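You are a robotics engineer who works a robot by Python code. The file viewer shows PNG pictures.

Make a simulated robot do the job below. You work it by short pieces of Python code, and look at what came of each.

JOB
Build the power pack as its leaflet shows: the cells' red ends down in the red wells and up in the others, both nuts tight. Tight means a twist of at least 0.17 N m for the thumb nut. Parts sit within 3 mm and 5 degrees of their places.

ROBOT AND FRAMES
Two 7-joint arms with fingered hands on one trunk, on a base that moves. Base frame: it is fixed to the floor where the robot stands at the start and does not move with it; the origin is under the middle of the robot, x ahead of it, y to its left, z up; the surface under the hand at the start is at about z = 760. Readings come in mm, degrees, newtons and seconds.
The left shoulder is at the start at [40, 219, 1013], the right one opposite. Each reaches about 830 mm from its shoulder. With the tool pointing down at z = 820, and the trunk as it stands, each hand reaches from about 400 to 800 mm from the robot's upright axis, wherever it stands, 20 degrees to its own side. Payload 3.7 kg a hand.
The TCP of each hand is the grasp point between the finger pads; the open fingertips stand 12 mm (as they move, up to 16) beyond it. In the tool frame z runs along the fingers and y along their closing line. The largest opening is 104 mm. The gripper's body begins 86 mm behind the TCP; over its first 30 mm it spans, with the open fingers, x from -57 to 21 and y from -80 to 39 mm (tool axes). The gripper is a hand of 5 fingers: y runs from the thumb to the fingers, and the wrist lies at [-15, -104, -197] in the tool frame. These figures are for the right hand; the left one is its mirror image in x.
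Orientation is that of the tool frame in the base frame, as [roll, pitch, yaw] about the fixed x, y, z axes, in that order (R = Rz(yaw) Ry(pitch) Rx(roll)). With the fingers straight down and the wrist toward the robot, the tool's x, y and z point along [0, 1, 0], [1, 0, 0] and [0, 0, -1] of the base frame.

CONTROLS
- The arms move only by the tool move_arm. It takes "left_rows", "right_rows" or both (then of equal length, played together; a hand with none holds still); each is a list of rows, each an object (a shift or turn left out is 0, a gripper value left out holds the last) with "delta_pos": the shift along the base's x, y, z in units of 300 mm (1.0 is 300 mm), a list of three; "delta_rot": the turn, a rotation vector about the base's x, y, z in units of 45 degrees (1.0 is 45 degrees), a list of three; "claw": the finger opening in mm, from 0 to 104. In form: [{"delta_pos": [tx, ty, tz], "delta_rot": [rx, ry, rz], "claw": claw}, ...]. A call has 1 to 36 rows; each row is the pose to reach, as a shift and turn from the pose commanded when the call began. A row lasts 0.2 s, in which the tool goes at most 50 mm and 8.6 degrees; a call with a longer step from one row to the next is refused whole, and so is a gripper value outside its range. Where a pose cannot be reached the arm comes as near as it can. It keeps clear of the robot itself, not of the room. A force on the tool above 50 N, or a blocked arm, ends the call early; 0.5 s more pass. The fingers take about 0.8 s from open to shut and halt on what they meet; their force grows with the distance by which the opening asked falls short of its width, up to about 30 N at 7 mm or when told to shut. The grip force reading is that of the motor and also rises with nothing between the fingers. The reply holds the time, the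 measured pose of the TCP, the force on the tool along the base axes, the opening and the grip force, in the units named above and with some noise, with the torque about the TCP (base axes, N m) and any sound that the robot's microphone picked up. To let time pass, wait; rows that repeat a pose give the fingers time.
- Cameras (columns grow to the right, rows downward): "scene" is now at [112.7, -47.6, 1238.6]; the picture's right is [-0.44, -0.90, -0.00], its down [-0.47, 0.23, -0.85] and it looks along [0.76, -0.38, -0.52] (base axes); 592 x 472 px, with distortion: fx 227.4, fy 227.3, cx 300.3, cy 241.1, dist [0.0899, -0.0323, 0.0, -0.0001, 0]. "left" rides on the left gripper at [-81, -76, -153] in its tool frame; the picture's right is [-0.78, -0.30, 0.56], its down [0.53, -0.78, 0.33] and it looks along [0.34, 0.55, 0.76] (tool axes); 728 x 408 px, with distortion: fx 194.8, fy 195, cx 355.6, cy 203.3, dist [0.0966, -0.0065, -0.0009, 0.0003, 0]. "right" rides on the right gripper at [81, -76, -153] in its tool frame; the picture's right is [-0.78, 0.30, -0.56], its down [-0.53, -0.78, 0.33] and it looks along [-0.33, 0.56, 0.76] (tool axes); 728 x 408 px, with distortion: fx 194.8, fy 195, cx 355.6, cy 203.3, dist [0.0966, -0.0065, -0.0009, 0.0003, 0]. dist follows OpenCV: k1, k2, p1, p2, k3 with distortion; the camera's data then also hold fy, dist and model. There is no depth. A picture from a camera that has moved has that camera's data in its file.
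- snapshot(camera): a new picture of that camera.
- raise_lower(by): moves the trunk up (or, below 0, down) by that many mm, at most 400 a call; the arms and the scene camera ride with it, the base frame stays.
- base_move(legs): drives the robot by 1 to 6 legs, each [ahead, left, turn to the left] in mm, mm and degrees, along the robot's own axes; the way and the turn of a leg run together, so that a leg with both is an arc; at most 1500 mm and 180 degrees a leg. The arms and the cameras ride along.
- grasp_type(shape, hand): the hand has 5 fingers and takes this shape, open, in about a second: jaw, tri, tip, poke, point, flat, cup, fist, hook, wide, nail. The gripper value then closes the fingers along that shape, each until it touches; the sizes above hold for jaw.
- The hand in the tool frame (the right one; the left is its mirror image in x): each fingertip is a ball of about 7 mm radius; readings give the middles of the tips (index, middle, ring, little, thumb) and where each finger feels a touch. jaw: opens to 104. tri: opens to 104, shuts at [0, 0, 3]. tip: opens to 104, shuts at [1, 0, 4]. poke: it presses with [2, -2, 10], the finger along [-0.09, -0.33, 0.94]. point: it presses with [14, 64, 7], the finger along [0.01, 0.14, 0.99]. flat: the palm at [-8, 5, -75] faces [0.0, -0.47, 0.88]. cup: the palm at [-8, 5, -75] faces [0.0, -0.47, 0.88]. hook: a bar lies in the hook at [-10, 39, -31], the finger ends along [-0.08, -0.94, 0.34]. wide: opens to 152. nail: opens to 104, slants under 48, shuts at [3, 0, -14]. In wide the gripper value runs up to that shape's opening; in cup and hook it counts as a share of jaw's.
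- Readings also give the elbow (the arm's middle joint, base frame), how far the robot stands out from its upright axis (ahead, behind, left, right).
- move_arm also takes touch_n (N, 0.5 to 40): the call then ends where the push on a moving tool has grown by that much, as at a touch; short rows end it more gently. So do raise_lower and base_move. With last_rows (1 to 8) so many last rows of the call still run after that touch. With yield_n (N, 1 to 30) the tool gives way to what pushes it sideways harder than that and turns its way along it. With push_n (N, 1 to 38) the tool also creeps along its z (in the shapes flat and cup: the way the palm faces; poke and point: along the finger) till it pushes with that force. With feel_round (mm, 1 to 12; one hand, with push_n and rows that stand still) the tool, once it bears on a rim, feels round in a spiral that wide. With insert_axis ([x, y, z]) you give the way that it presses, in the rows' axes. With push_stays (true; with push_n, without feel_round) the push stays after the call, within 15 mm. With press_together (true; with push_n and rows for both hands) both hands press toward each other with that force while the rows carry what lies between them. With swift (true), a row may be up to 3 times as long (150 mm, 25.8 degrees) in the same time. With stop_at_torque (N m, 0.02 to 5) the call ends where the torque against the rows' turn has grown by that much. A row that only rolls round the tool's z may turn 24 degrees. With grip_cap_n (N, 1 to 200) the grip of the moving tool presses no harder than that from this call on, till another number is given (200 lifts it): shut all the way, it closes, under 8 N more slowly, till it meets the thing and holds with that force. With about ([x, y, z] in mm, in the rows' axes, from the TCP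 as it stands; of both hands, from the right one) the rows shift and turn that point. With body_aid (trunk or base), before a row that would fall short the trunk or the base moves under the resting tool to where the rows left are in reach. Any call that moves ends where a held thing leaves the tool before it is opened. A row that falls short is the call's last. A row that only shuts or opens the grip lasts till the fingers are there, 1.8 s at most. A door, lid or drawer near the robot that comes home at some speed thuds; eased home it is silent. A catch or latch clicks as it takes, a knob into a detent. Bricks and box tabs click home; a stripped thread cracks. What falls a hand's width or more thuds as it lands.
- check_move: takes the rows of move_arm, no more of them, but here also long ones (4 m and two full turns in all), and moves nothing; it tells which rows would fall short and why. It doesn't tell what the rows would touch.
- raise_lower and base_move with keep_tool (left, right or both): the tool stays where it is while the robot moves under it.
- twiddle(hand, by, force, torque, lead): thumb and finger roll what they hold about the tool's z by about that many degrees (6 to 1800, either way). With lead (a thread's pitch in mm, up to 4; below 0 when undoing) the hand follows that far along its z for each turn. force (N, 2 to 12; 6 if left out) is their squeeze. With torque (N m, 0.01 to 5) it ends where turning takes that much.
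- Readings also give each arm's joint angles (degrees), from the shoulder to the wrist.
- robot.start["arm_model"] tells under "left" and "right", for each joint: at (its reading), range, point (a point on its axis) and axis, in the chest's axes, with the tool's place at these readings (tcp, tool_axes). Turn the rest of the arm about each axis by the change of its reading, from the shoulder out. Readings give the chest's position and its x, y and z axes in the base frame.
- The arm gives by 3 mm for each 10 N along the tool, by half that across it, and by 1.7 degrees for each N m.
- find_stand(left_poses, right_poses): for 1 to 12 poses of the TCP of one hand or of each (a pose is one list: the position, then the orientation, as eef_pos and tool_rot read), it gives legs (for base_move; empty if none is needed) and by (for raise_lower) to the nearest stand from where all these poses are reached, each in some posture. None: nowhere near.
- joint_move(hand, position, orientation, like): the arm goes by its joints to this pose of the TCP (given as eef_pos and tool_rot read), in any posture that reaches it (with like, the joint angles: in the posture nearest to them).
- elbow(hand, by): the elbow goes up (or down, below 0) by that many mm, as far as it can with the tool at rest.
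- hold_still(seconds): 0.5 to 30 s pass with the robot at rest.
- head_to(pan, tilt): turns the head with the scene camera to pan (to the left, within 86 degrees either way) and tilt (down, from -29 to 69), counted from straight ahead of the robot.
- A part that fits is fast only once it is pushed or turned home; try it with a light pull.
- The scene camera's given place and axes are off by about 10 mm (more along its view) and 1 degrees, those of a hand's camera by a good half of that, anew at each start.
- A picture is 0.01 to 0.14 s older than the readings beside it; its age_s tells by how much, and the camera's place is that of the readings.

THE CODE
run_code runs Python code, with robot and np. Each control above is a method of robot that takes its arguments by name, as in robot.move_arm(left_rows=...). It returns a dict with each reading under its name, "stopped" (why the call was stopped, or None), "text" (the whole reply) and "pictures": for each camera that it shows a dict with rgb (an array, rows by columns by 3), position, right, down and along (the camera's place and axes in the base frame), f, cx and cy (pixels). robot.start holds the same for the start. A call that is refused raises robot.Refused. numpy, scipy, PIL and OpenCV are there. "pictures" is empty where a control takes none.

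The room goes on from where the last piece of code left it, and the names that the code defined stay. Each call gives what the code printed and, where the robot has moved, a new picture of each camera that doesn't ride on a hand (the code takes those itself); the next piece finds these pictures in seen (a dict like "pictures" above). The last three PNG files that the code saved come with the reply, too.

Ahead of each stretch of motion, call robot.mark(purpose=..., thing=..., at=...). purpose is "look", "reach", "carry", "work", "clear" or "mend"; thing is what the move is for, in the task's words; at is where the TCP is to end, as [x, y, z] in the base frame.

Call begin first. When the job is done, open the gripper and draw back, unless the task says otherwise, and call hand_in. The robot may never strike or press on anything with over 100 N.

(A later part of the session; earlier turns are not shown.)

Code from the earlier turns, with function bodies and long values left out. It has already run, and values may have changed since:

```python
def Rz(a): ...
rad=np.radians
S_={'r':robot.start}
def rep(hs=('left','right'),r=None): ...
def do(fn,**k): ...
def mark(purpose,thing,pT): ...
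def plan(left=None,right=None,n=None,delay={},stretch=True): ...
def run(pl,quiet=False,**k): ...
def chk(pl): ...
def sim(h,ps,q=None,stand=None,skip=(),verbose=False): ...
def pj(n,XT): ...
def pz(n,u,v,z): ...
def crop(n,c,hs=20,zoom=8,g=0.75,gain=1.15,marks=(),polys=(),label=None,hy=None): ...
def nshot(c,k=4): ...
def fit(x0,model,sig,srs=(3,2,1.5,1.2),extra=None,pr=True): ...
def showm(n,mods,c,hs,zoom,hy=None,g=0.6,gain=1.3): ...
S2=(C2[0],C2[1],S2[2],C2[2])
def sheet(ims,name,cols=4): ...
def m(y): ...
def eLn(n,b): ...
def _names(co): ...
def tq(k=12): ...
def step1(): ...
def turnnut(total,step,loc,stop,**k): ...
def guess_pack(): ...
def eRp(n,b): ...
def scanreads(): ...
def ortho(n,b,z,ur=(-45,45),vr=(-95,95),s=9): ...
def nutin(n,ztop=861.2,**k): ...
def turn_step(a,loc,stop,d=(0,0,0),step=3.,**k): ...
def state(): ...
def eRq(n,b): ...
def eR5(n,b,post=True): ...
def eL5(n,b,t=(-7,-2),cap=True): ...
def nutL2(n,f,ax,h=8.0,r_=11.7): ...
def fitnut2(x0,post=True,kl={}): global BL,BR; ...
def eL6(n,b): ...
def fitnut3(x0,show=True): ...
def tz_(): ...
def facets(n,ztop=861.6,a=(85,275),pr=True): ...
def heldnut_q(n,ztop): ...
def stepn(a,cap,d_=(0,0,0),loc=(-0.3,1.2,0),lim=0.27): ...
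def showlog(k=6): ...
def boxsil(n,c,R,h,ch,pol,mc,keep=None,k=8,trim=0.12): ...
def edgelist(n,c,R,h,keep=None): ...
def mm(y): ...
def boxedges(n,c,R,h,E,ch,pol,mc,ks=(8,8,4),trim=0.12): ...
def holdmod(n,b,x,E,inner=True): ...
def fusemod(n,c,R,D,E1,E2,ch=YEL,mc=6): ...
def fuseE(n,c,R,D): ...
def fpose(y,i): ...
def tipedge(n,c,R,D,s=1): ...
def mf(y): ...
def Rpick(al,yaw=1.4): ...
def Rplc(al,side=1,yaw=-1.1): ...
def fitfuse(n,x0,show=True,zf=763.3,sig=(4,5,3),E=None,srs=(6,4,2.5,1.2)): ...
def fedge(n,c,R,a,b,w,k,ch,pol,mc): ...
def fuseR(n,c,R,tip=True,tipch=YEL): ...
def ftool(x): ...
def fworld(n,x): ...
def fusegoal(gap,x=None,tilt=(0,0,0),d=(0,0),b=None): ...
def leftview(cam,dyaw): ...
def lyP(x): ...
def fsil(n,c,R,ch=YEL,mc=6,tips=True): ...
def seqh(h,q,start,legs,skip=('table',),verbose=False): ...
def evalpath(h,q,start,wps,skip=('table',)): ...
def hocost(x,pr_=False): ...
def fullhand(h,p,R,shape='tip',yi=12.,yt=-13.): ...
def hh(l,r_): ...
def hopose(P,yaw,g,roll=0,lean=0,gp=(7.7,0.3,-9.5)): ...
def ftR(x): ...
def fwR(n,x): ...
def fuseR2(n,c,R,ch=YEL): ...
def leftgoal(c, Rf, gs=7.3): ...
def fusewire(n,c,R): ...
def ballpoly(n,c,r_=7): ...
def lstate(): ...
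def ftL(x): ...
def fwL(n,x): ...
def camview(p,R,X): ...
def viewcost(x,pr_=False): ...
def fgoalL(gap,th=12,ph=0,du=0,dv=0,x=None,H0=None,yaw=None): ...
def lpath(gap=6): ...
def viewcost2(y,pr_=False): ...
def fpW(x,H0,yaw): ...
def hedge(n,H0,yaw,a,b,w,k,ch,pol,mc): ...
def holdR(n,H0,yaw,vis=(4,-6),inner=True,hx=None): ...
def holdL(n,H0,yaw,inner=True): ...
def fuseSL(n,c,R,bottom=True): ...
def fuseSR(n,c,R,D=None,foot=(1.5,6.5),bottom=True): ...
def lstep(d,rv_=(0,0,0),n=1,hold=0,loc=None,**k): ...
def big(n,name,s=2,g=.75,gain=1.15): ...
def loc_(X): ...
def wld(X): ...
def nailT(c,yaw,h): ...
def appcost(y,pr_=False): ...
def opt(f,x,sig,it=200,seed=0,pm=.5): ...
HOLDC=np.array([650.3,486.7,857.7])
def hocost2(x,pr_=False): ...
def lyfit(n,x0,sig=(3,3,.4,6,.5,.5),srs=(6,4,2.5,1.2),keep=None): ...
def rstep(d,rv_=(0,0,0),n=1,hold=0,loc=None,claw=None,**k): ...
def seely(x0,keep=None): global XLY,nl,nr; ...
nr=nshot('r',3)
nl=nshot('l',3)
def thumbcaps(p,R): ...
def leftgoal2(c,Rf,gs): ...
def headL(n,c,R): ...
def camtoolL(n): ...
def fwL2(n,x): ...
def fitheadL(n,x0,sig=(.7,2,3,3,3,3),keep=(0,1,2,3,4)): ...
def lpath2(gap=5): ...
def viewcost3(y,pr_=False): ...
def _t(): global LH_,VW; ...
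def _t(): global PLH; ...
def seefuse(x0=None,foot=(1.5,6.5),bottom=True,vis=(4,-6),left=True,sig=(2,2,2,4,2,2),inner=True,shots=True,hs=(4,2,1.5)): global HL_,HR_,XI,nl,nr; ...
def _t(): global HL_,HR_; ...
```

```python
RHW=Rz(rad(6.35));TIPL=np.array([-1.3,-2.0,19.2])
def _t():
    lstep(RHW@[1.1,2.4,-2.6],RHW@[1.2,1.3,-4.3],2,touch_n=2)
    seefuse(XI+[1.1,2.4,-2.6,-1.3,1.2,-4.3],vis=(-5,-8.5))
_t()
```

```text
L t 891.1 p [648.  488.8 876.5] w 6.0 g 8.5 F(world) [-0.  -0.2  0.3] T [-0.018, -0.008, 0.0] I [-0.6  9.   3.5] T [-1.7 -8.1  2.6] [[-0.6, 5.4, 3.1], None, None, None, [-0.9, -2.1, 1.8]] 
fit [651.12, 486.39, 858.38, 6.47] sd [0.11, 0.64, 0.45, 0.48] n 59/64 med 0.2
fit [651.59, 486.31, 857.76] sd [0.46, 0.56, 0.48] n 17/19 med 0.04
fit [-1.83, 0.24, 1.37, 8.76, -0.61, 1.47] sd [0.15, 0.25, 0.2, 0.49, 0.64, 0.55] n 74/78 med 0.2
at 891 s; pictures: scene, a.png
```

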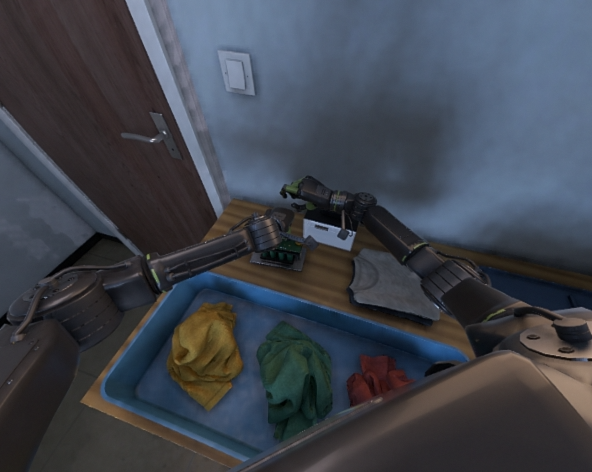

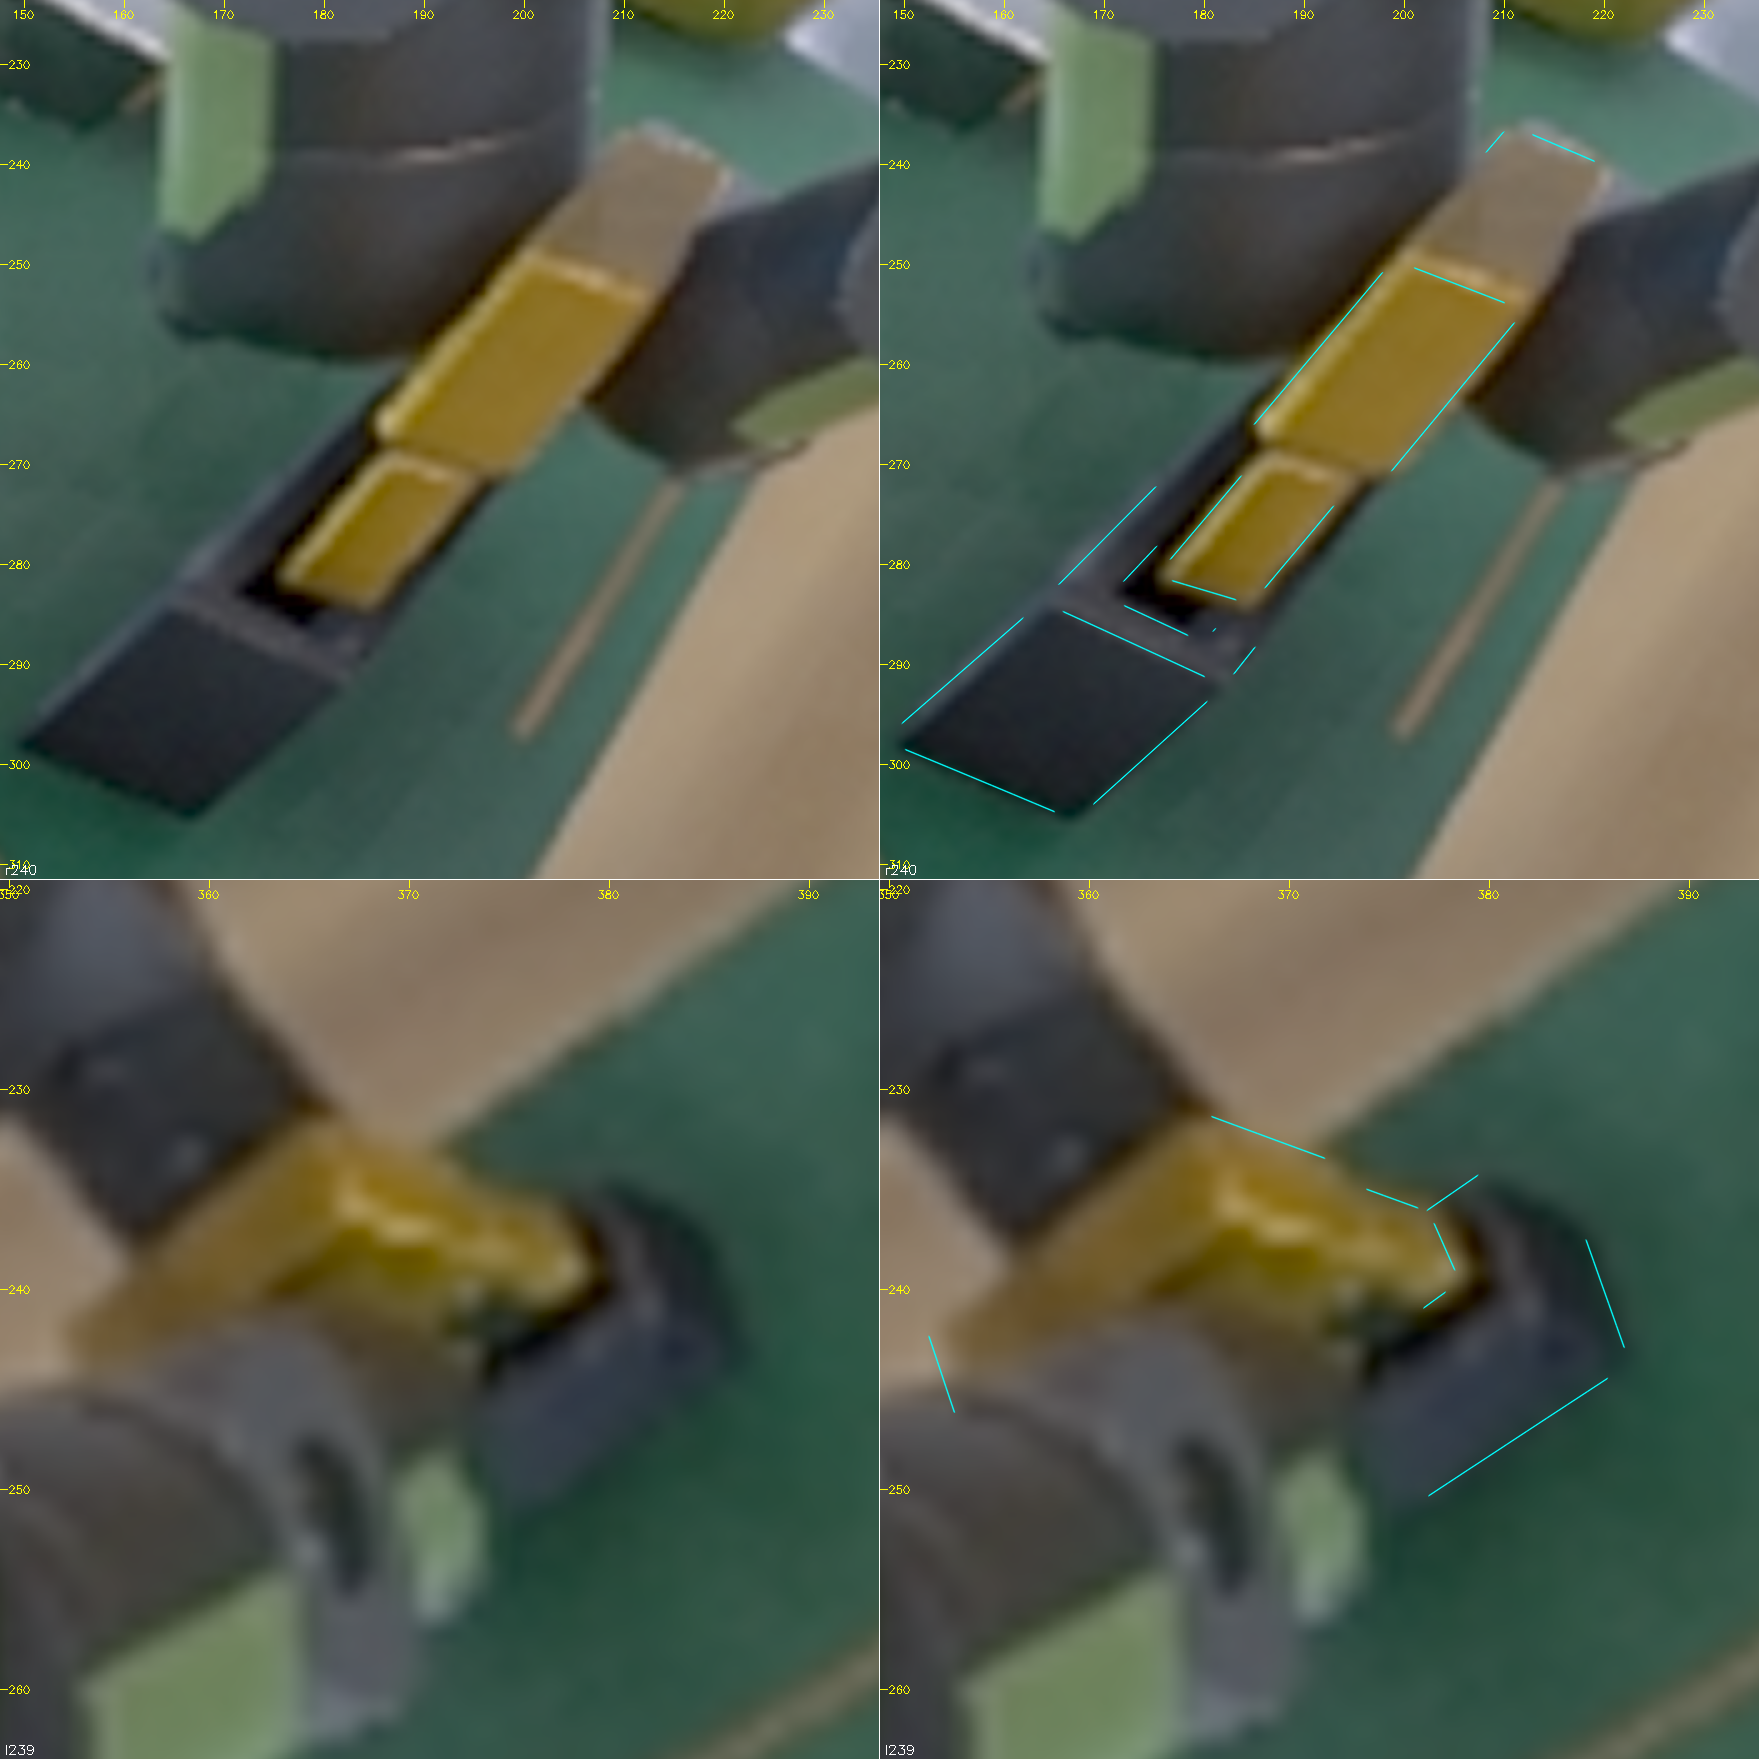

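```python
import inspect
x=seefuse();print(x, HR_, HL_)
big(nr,'b.png',2);big(nl,'c.png',2)
lstate();state()
```

```text
fit [650.98, 485.98, 858.64, 6.61] sd [0.1, 0.64, 0.45, 0.43] n 57/64 med 0.14
fit [651.63, 486.09, 857.75] sd [0.47, 0.53, 0.48] n 18/19 med 0.06
fit [-1.62, 0.52, 1.13, 8.72, -0.67, 1.16] sd [0.14, 0.25, 0.22, 0.48, 0.68, 0.54] n 74/78 med 0.19
[-1.6  0.5  1.1  8.7 -0.7  1.2] [651.  486.  858.6   6.6] [651.6 486.1 857.7]
L t 891.1 p [648.  488.8 876.5] w 6.0 g 8.5 F(world) [-0.  -0.2  0.3] T [-0.018, -0.008, 0.0] I [-0.6  9.   3.5] T [-1.7 -8.1  2.6] [[-0.6, 5.4, 3.1], None, None, None, [-0.9, -2.1, 1.8]] 
yaw 108.9 p [729.7 513.7 936.8] w 28.1 g 0.0 F [ 0.2  0.5 -0.5] T 0.03 0.01 [0.006] I [  2.   20.5 -14.2] M [ -9.1  -4.4 -47.9] T [  1.7 -21.8 -15. ] None 
at 891 s; pictures: a.png, b.png, c.png
```

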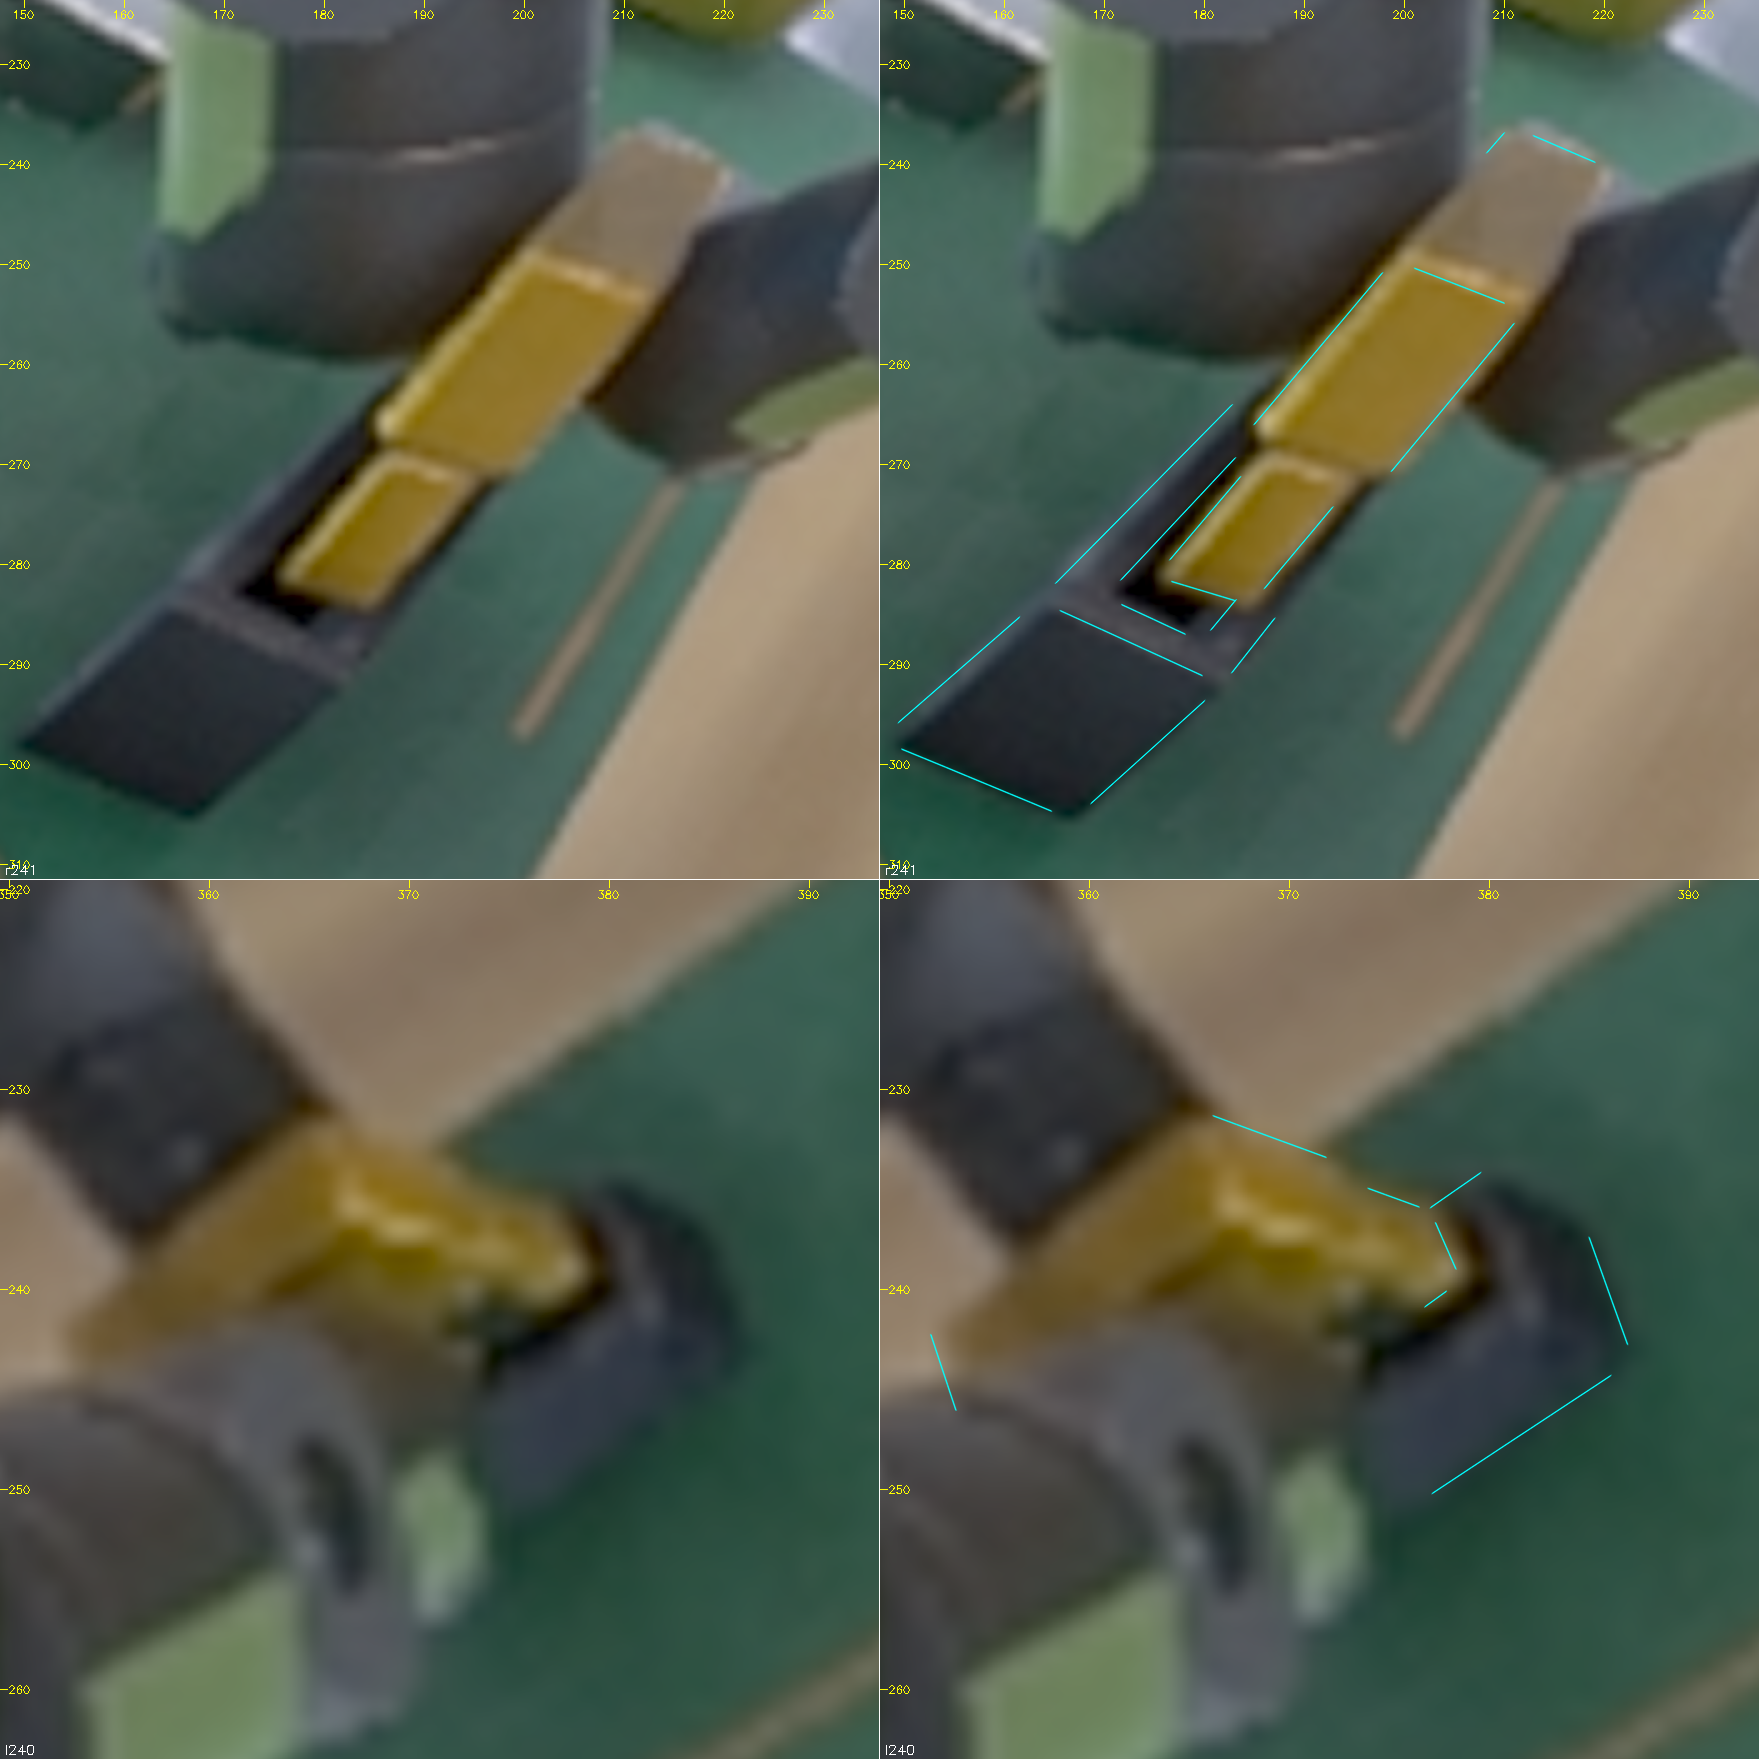

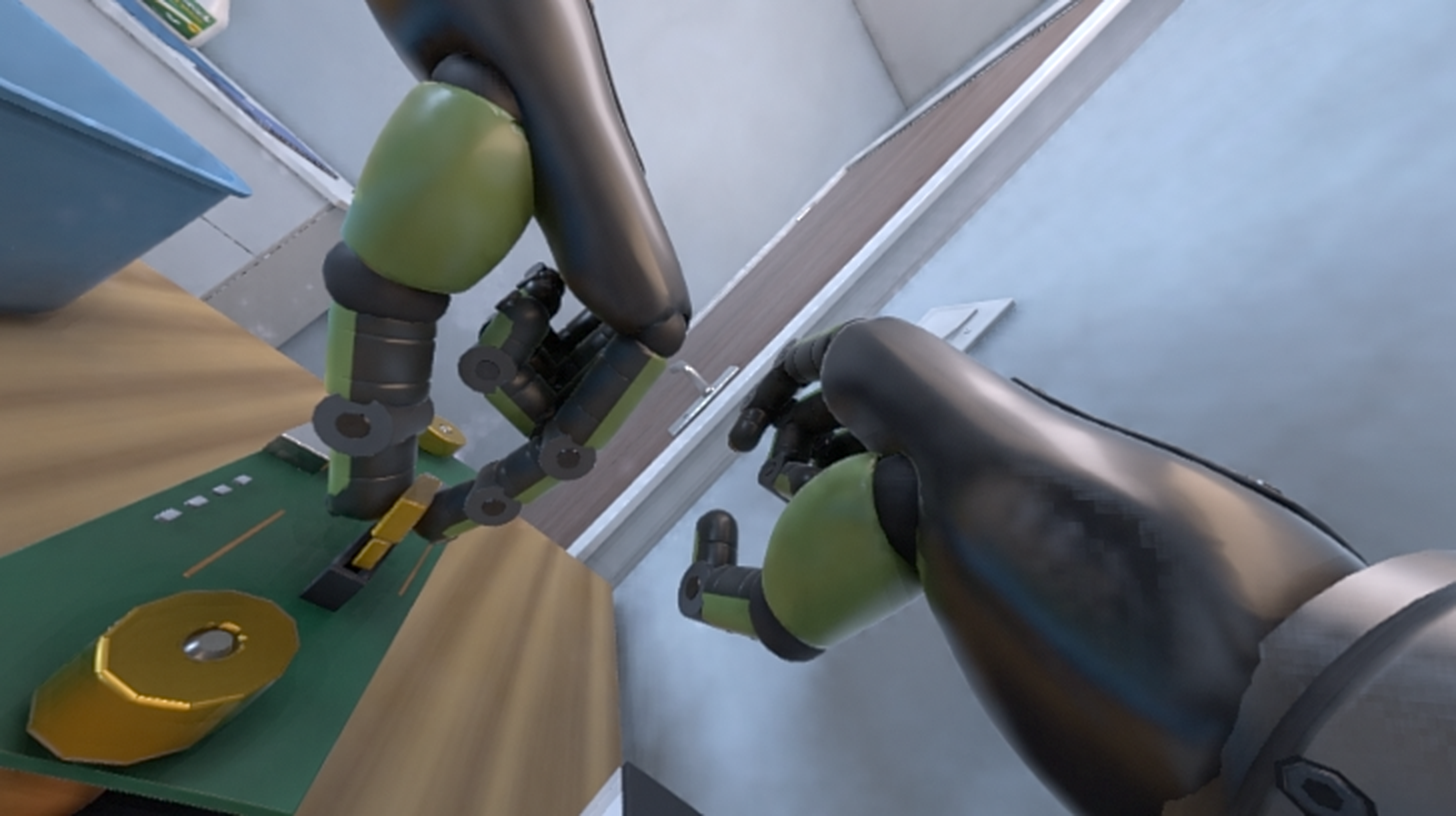

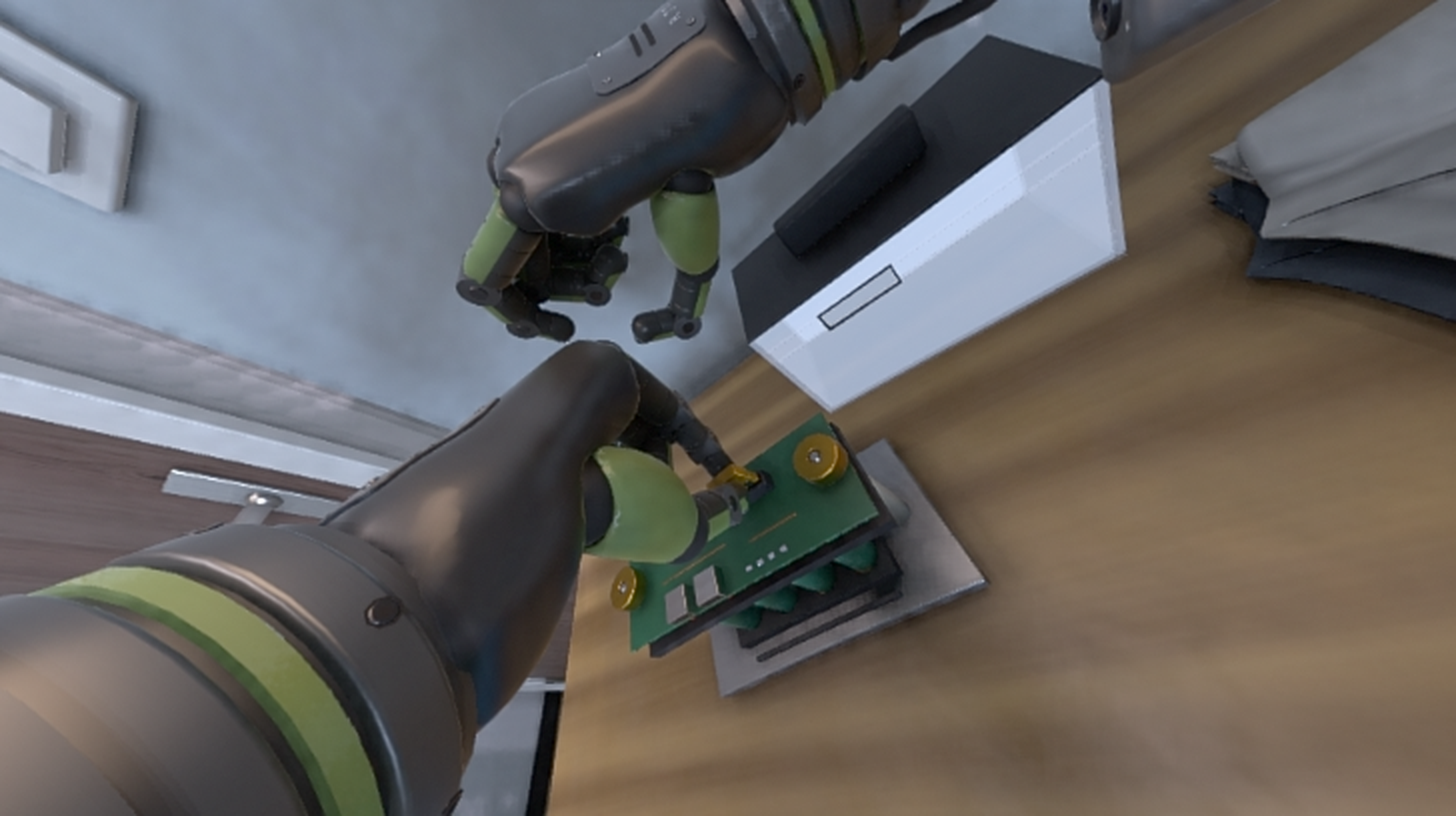

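```python
mark('work','fuse into its holder',(648,488.8,869))
r=lstep([0,0,-4],(0,0,-0.6),n=5,touch_n=2.5)
print(r['text'][-500:])
x=seefuse(XI+[0,0,-2.5,0,0,-.6],vis=(-8,-8.5),foot=None,bottom=False,inner=False,sig=(1,1,3,4,2,2));print(x)
```

```text
L t 893.0 p [648.4 487.  874.8] w 6.5 g 8.8 F(world) [0.4 0.5 2.1] T [0.0, 0.0, 0.04] I [-2.1  7.9  3.4] T [-1.3 -7.7  2.4] [[-0.1, 4.3, 3.7], None, None, None, [-0.6, -3.0, 2.7]] stopped in row 5 (left hand): the force on the tool changed by as much as was asked; the commanded pose now lies on the row's line, as far along as the tool got
ts allow a turn about the tool's z of: [30.0, -60.0]
trunk travel left (down, up): [-460.0, 12.0]
robot x, y, heading: [237.5, 181.0, 15.3]
stands out: [637.0, 297.0, 275.0, 461.0]
chest position: [240.9, 178.6, 1222.7]
chest axes: [[0.9655, 0.2604, -0.0027], [-0.2604, 0.9655, 0.0015], [0.003, -0.0008, 1.0]]
head pan, tilt: [-22.0, 51.9]
stopped in row 5 (left hand): the force on the tool changed by as much as was asked; the commanded pose now lies on the row's line, as far along as the tool got
fit [650.87, 485.69, 858.79, 6.7] sd [0.16, 0.63, 0.46, 0.49] n 42/45 med 0.15
fit [651.84, 485.99, 857.76] sd [0.48, 0.53, 0.48] n 17/19 med 0.08
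fit [-1.64, 1.76, 0.69, 9.93, 3.55, -6.04] sd [0.29, 0.35, 0.23, 0.96, 0.78, 0.61] n 43/47 med 0.19
[-1.6  1.8  0.7  9.9  3.6 -6. ]
at 893 s; pictures: scene, a.png
```

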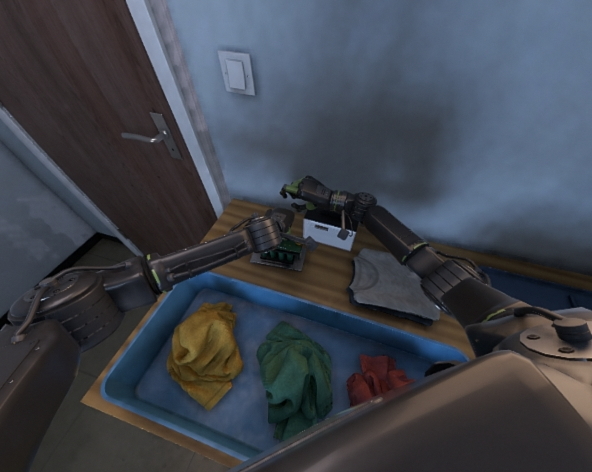

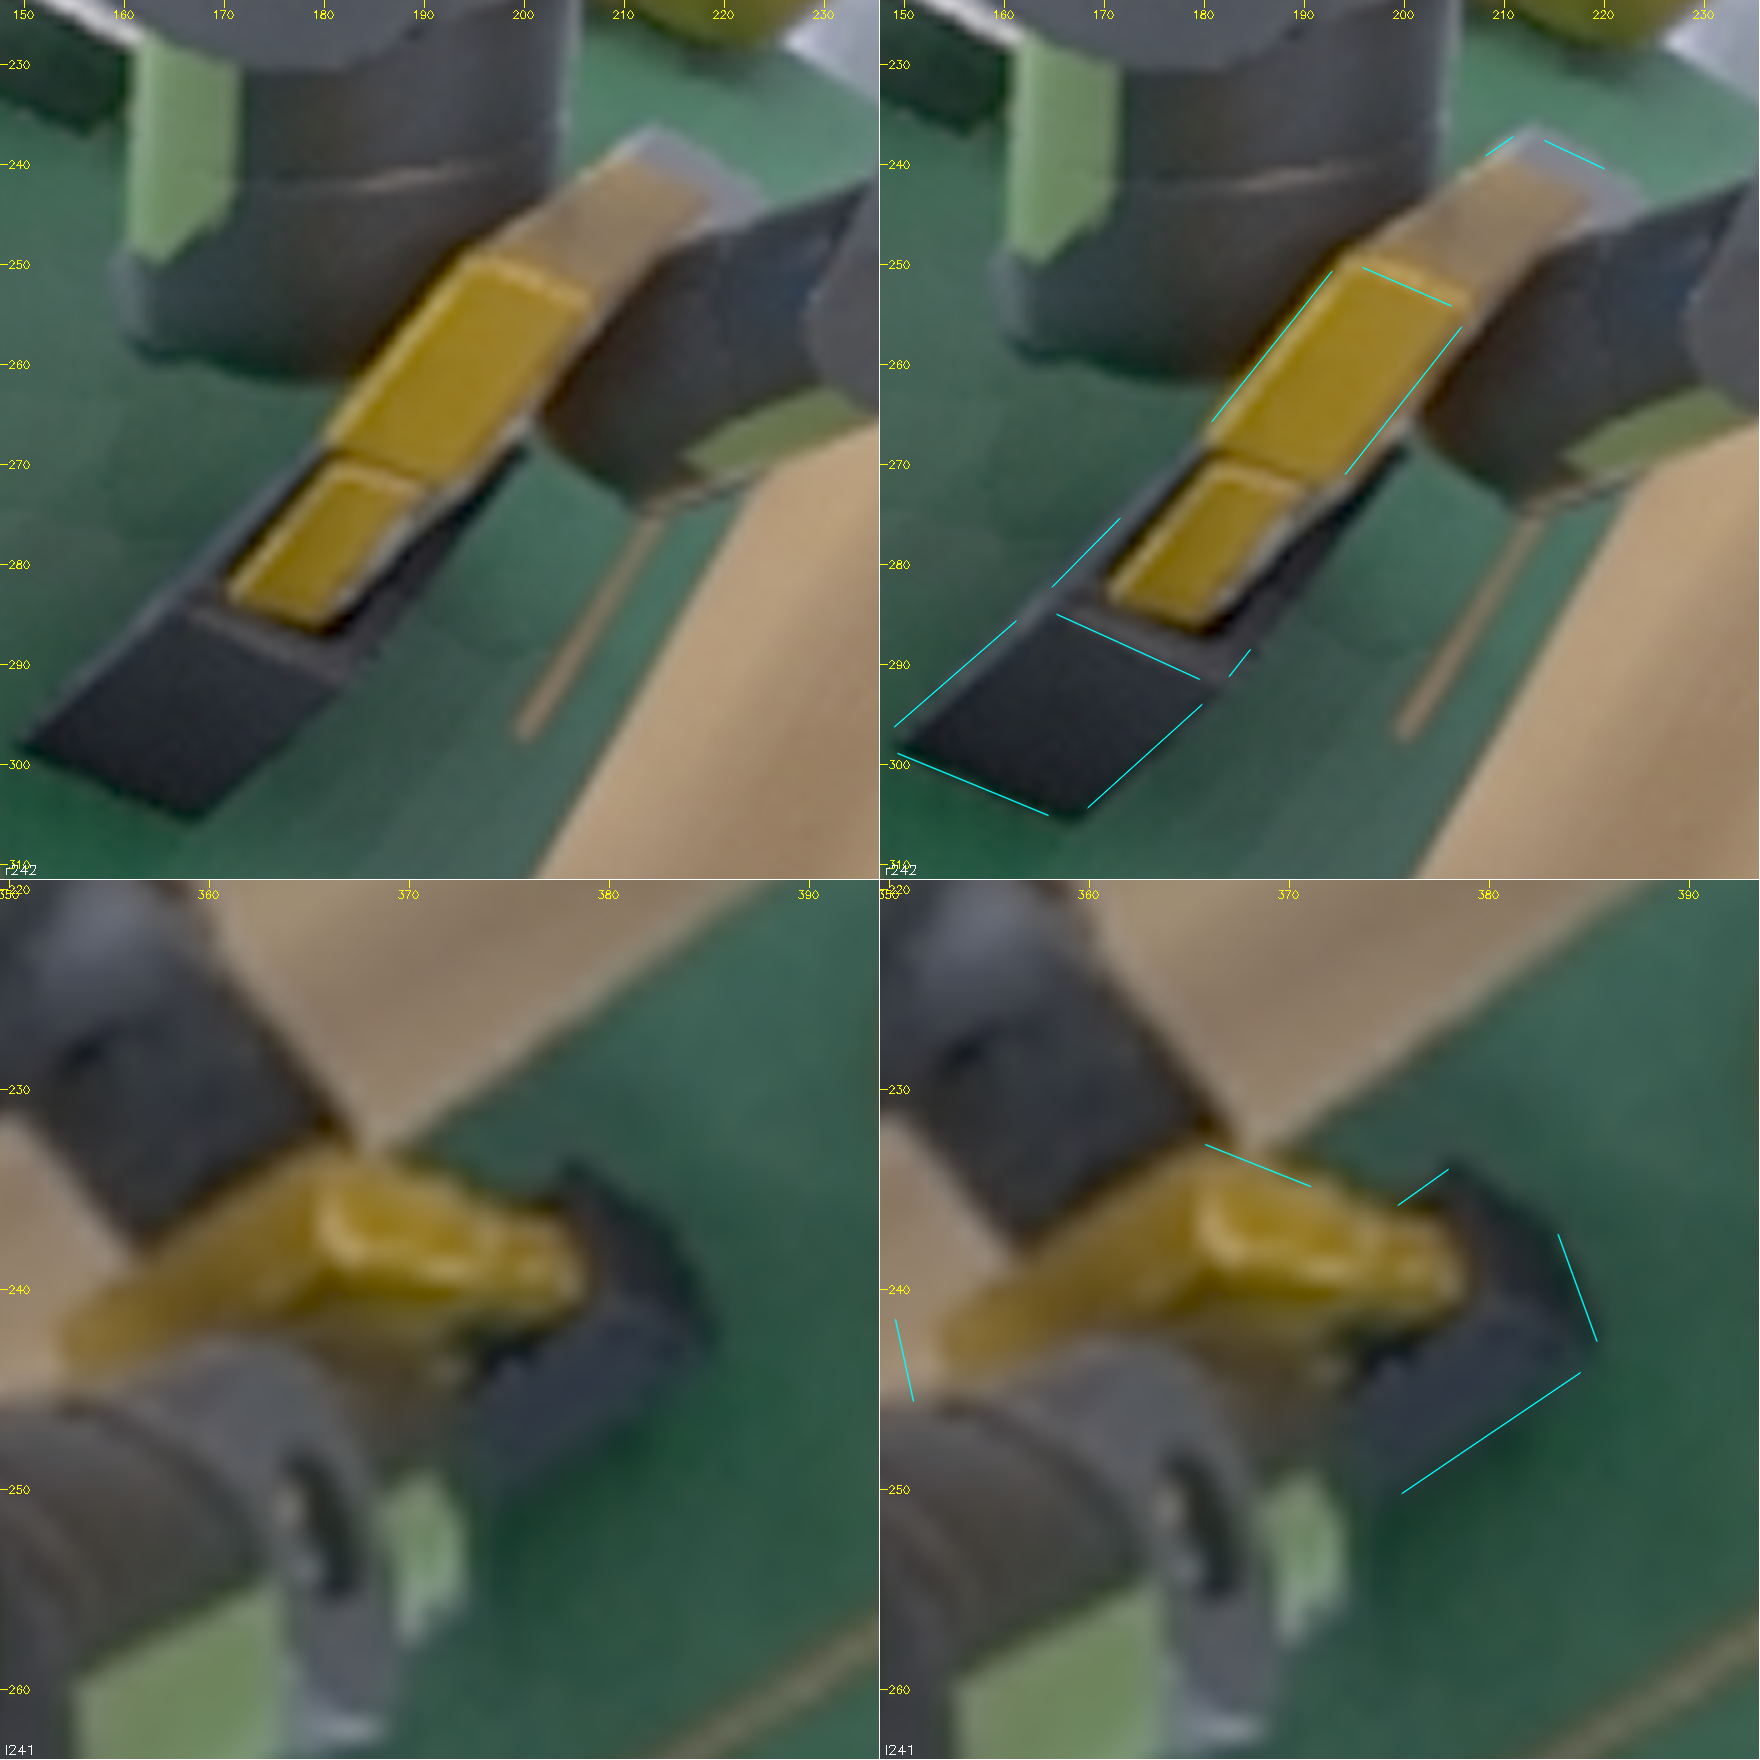

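```python
x=seefuse(XI,vis=(-8,-8.5),foot=(1.0,6.5),bottom=True,inner=False,sig=(1,1.5,2,4,3,4));print(x)
c=(185,272)
sheet([crop('r241',c,26,18,g=.55,gain=1.35),crop(nr,c,26,18,g=.55,gain=1.35),crop('l240',(372,240),17,27,g=.55,gain=1.35),crop(nl,(372,240),17,27,g=.55,gain=1.35)],'b.png',2)
r=do('hold_still',seconds=0.5) if False else None
print(S_['r']['text'])
```

```text
fit [650.96, 485.48, 858.96, 6.81] sd [0.16, 0.63, 0.45, 0.49] n 42/45 med 0.15
fit [651.98, 485.98, 857.76] sd [0.48, 0.52, 0.48] n 16/19 med 0.05
fit [-1.71, 0.24, -0.44, 10.66, -1.68, -5.96] sd [0.14, 0.23, 0.18, 0.46, 0.65, 0.53] n 76/78 med 0.17
[-1.7  0.2 -0.4 10.7 -1.7 -6. ]
time_s: 893.0
left_eef_pos: [792.9, 170.1, 874.8]
left_tool_rot: [167.8, -5.2, 70.6]
left_force: [0.6, 0.3, 2.1]
left_ft_torque: [0.0, 0.0, 0.04]
left_width: 6.5
left_grasp_force: 8.8
left_shape: tip
left_fingertips: [[-2.1, 7.9, 3.4], [7.7, -3.4, -59.0], [25.5, -3.4, -64.7], [37.2, -6.3, -69.7], [-1.3, -7.7, 2.4]]
left_touch: [[-0.1, 4.3, 3.7], -, -, -, [-0.6, -3.0, 2.7]]
left_joint angles: [65.9, 1.7, -91.5, 77.1, 22.8, -53.5, 58.0]
left_elbow: [502.9, 468.1, 1094.7]
right_eef_pos: [877.7, 160.3, 936.9]
right_tool_rot: [124.2, 11.4, 157.9]
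right_force: [0.1, -0.6, 0.5]
right_ft_torque: [-0.02, 0.02, -0.02]
right_width: 28.1
right_grasp_force: 0.1
right_shape: nail
right_fingertips: [[2.0, 20.5, -14.2], [-9.1, -4.4, -47.9], [-25.2, -7.4, -56.2], [-35.4, -9.6, -61.7], [1.7, -21.8, -15.0]]
right_joint angles: [30.3, 33.2, -25.8, 66.3, 137.5, -47.2, -109.1]
right_elbow: [525.3, -144.1, 998.4]
left joints allow a turn about the tool's z of: [30.0, -60.0]
trunk travel left (down, up): [-460.0, 12.0]
robot x, y, heading: [237.5, 181.0, 15.3]
stands out: [637.0, 297.0, 275.0, 461.0]
chest position: [240.9, 178.6, 1222.7]
chest axes: [[0.9655, 0.2604, -0.0027], [-0.2604, 0.9655, 0.0015], [0.003, -0.0008, 1.0]]
head pan, tilt: [-22.0, 51.9]
stopped in row 5 (left hand): the force on the tool changed by as much as was asked; the commanded pose now lies on the row's line, as far along as the tool got
at 893 s; pictures: a.png, b.png
```

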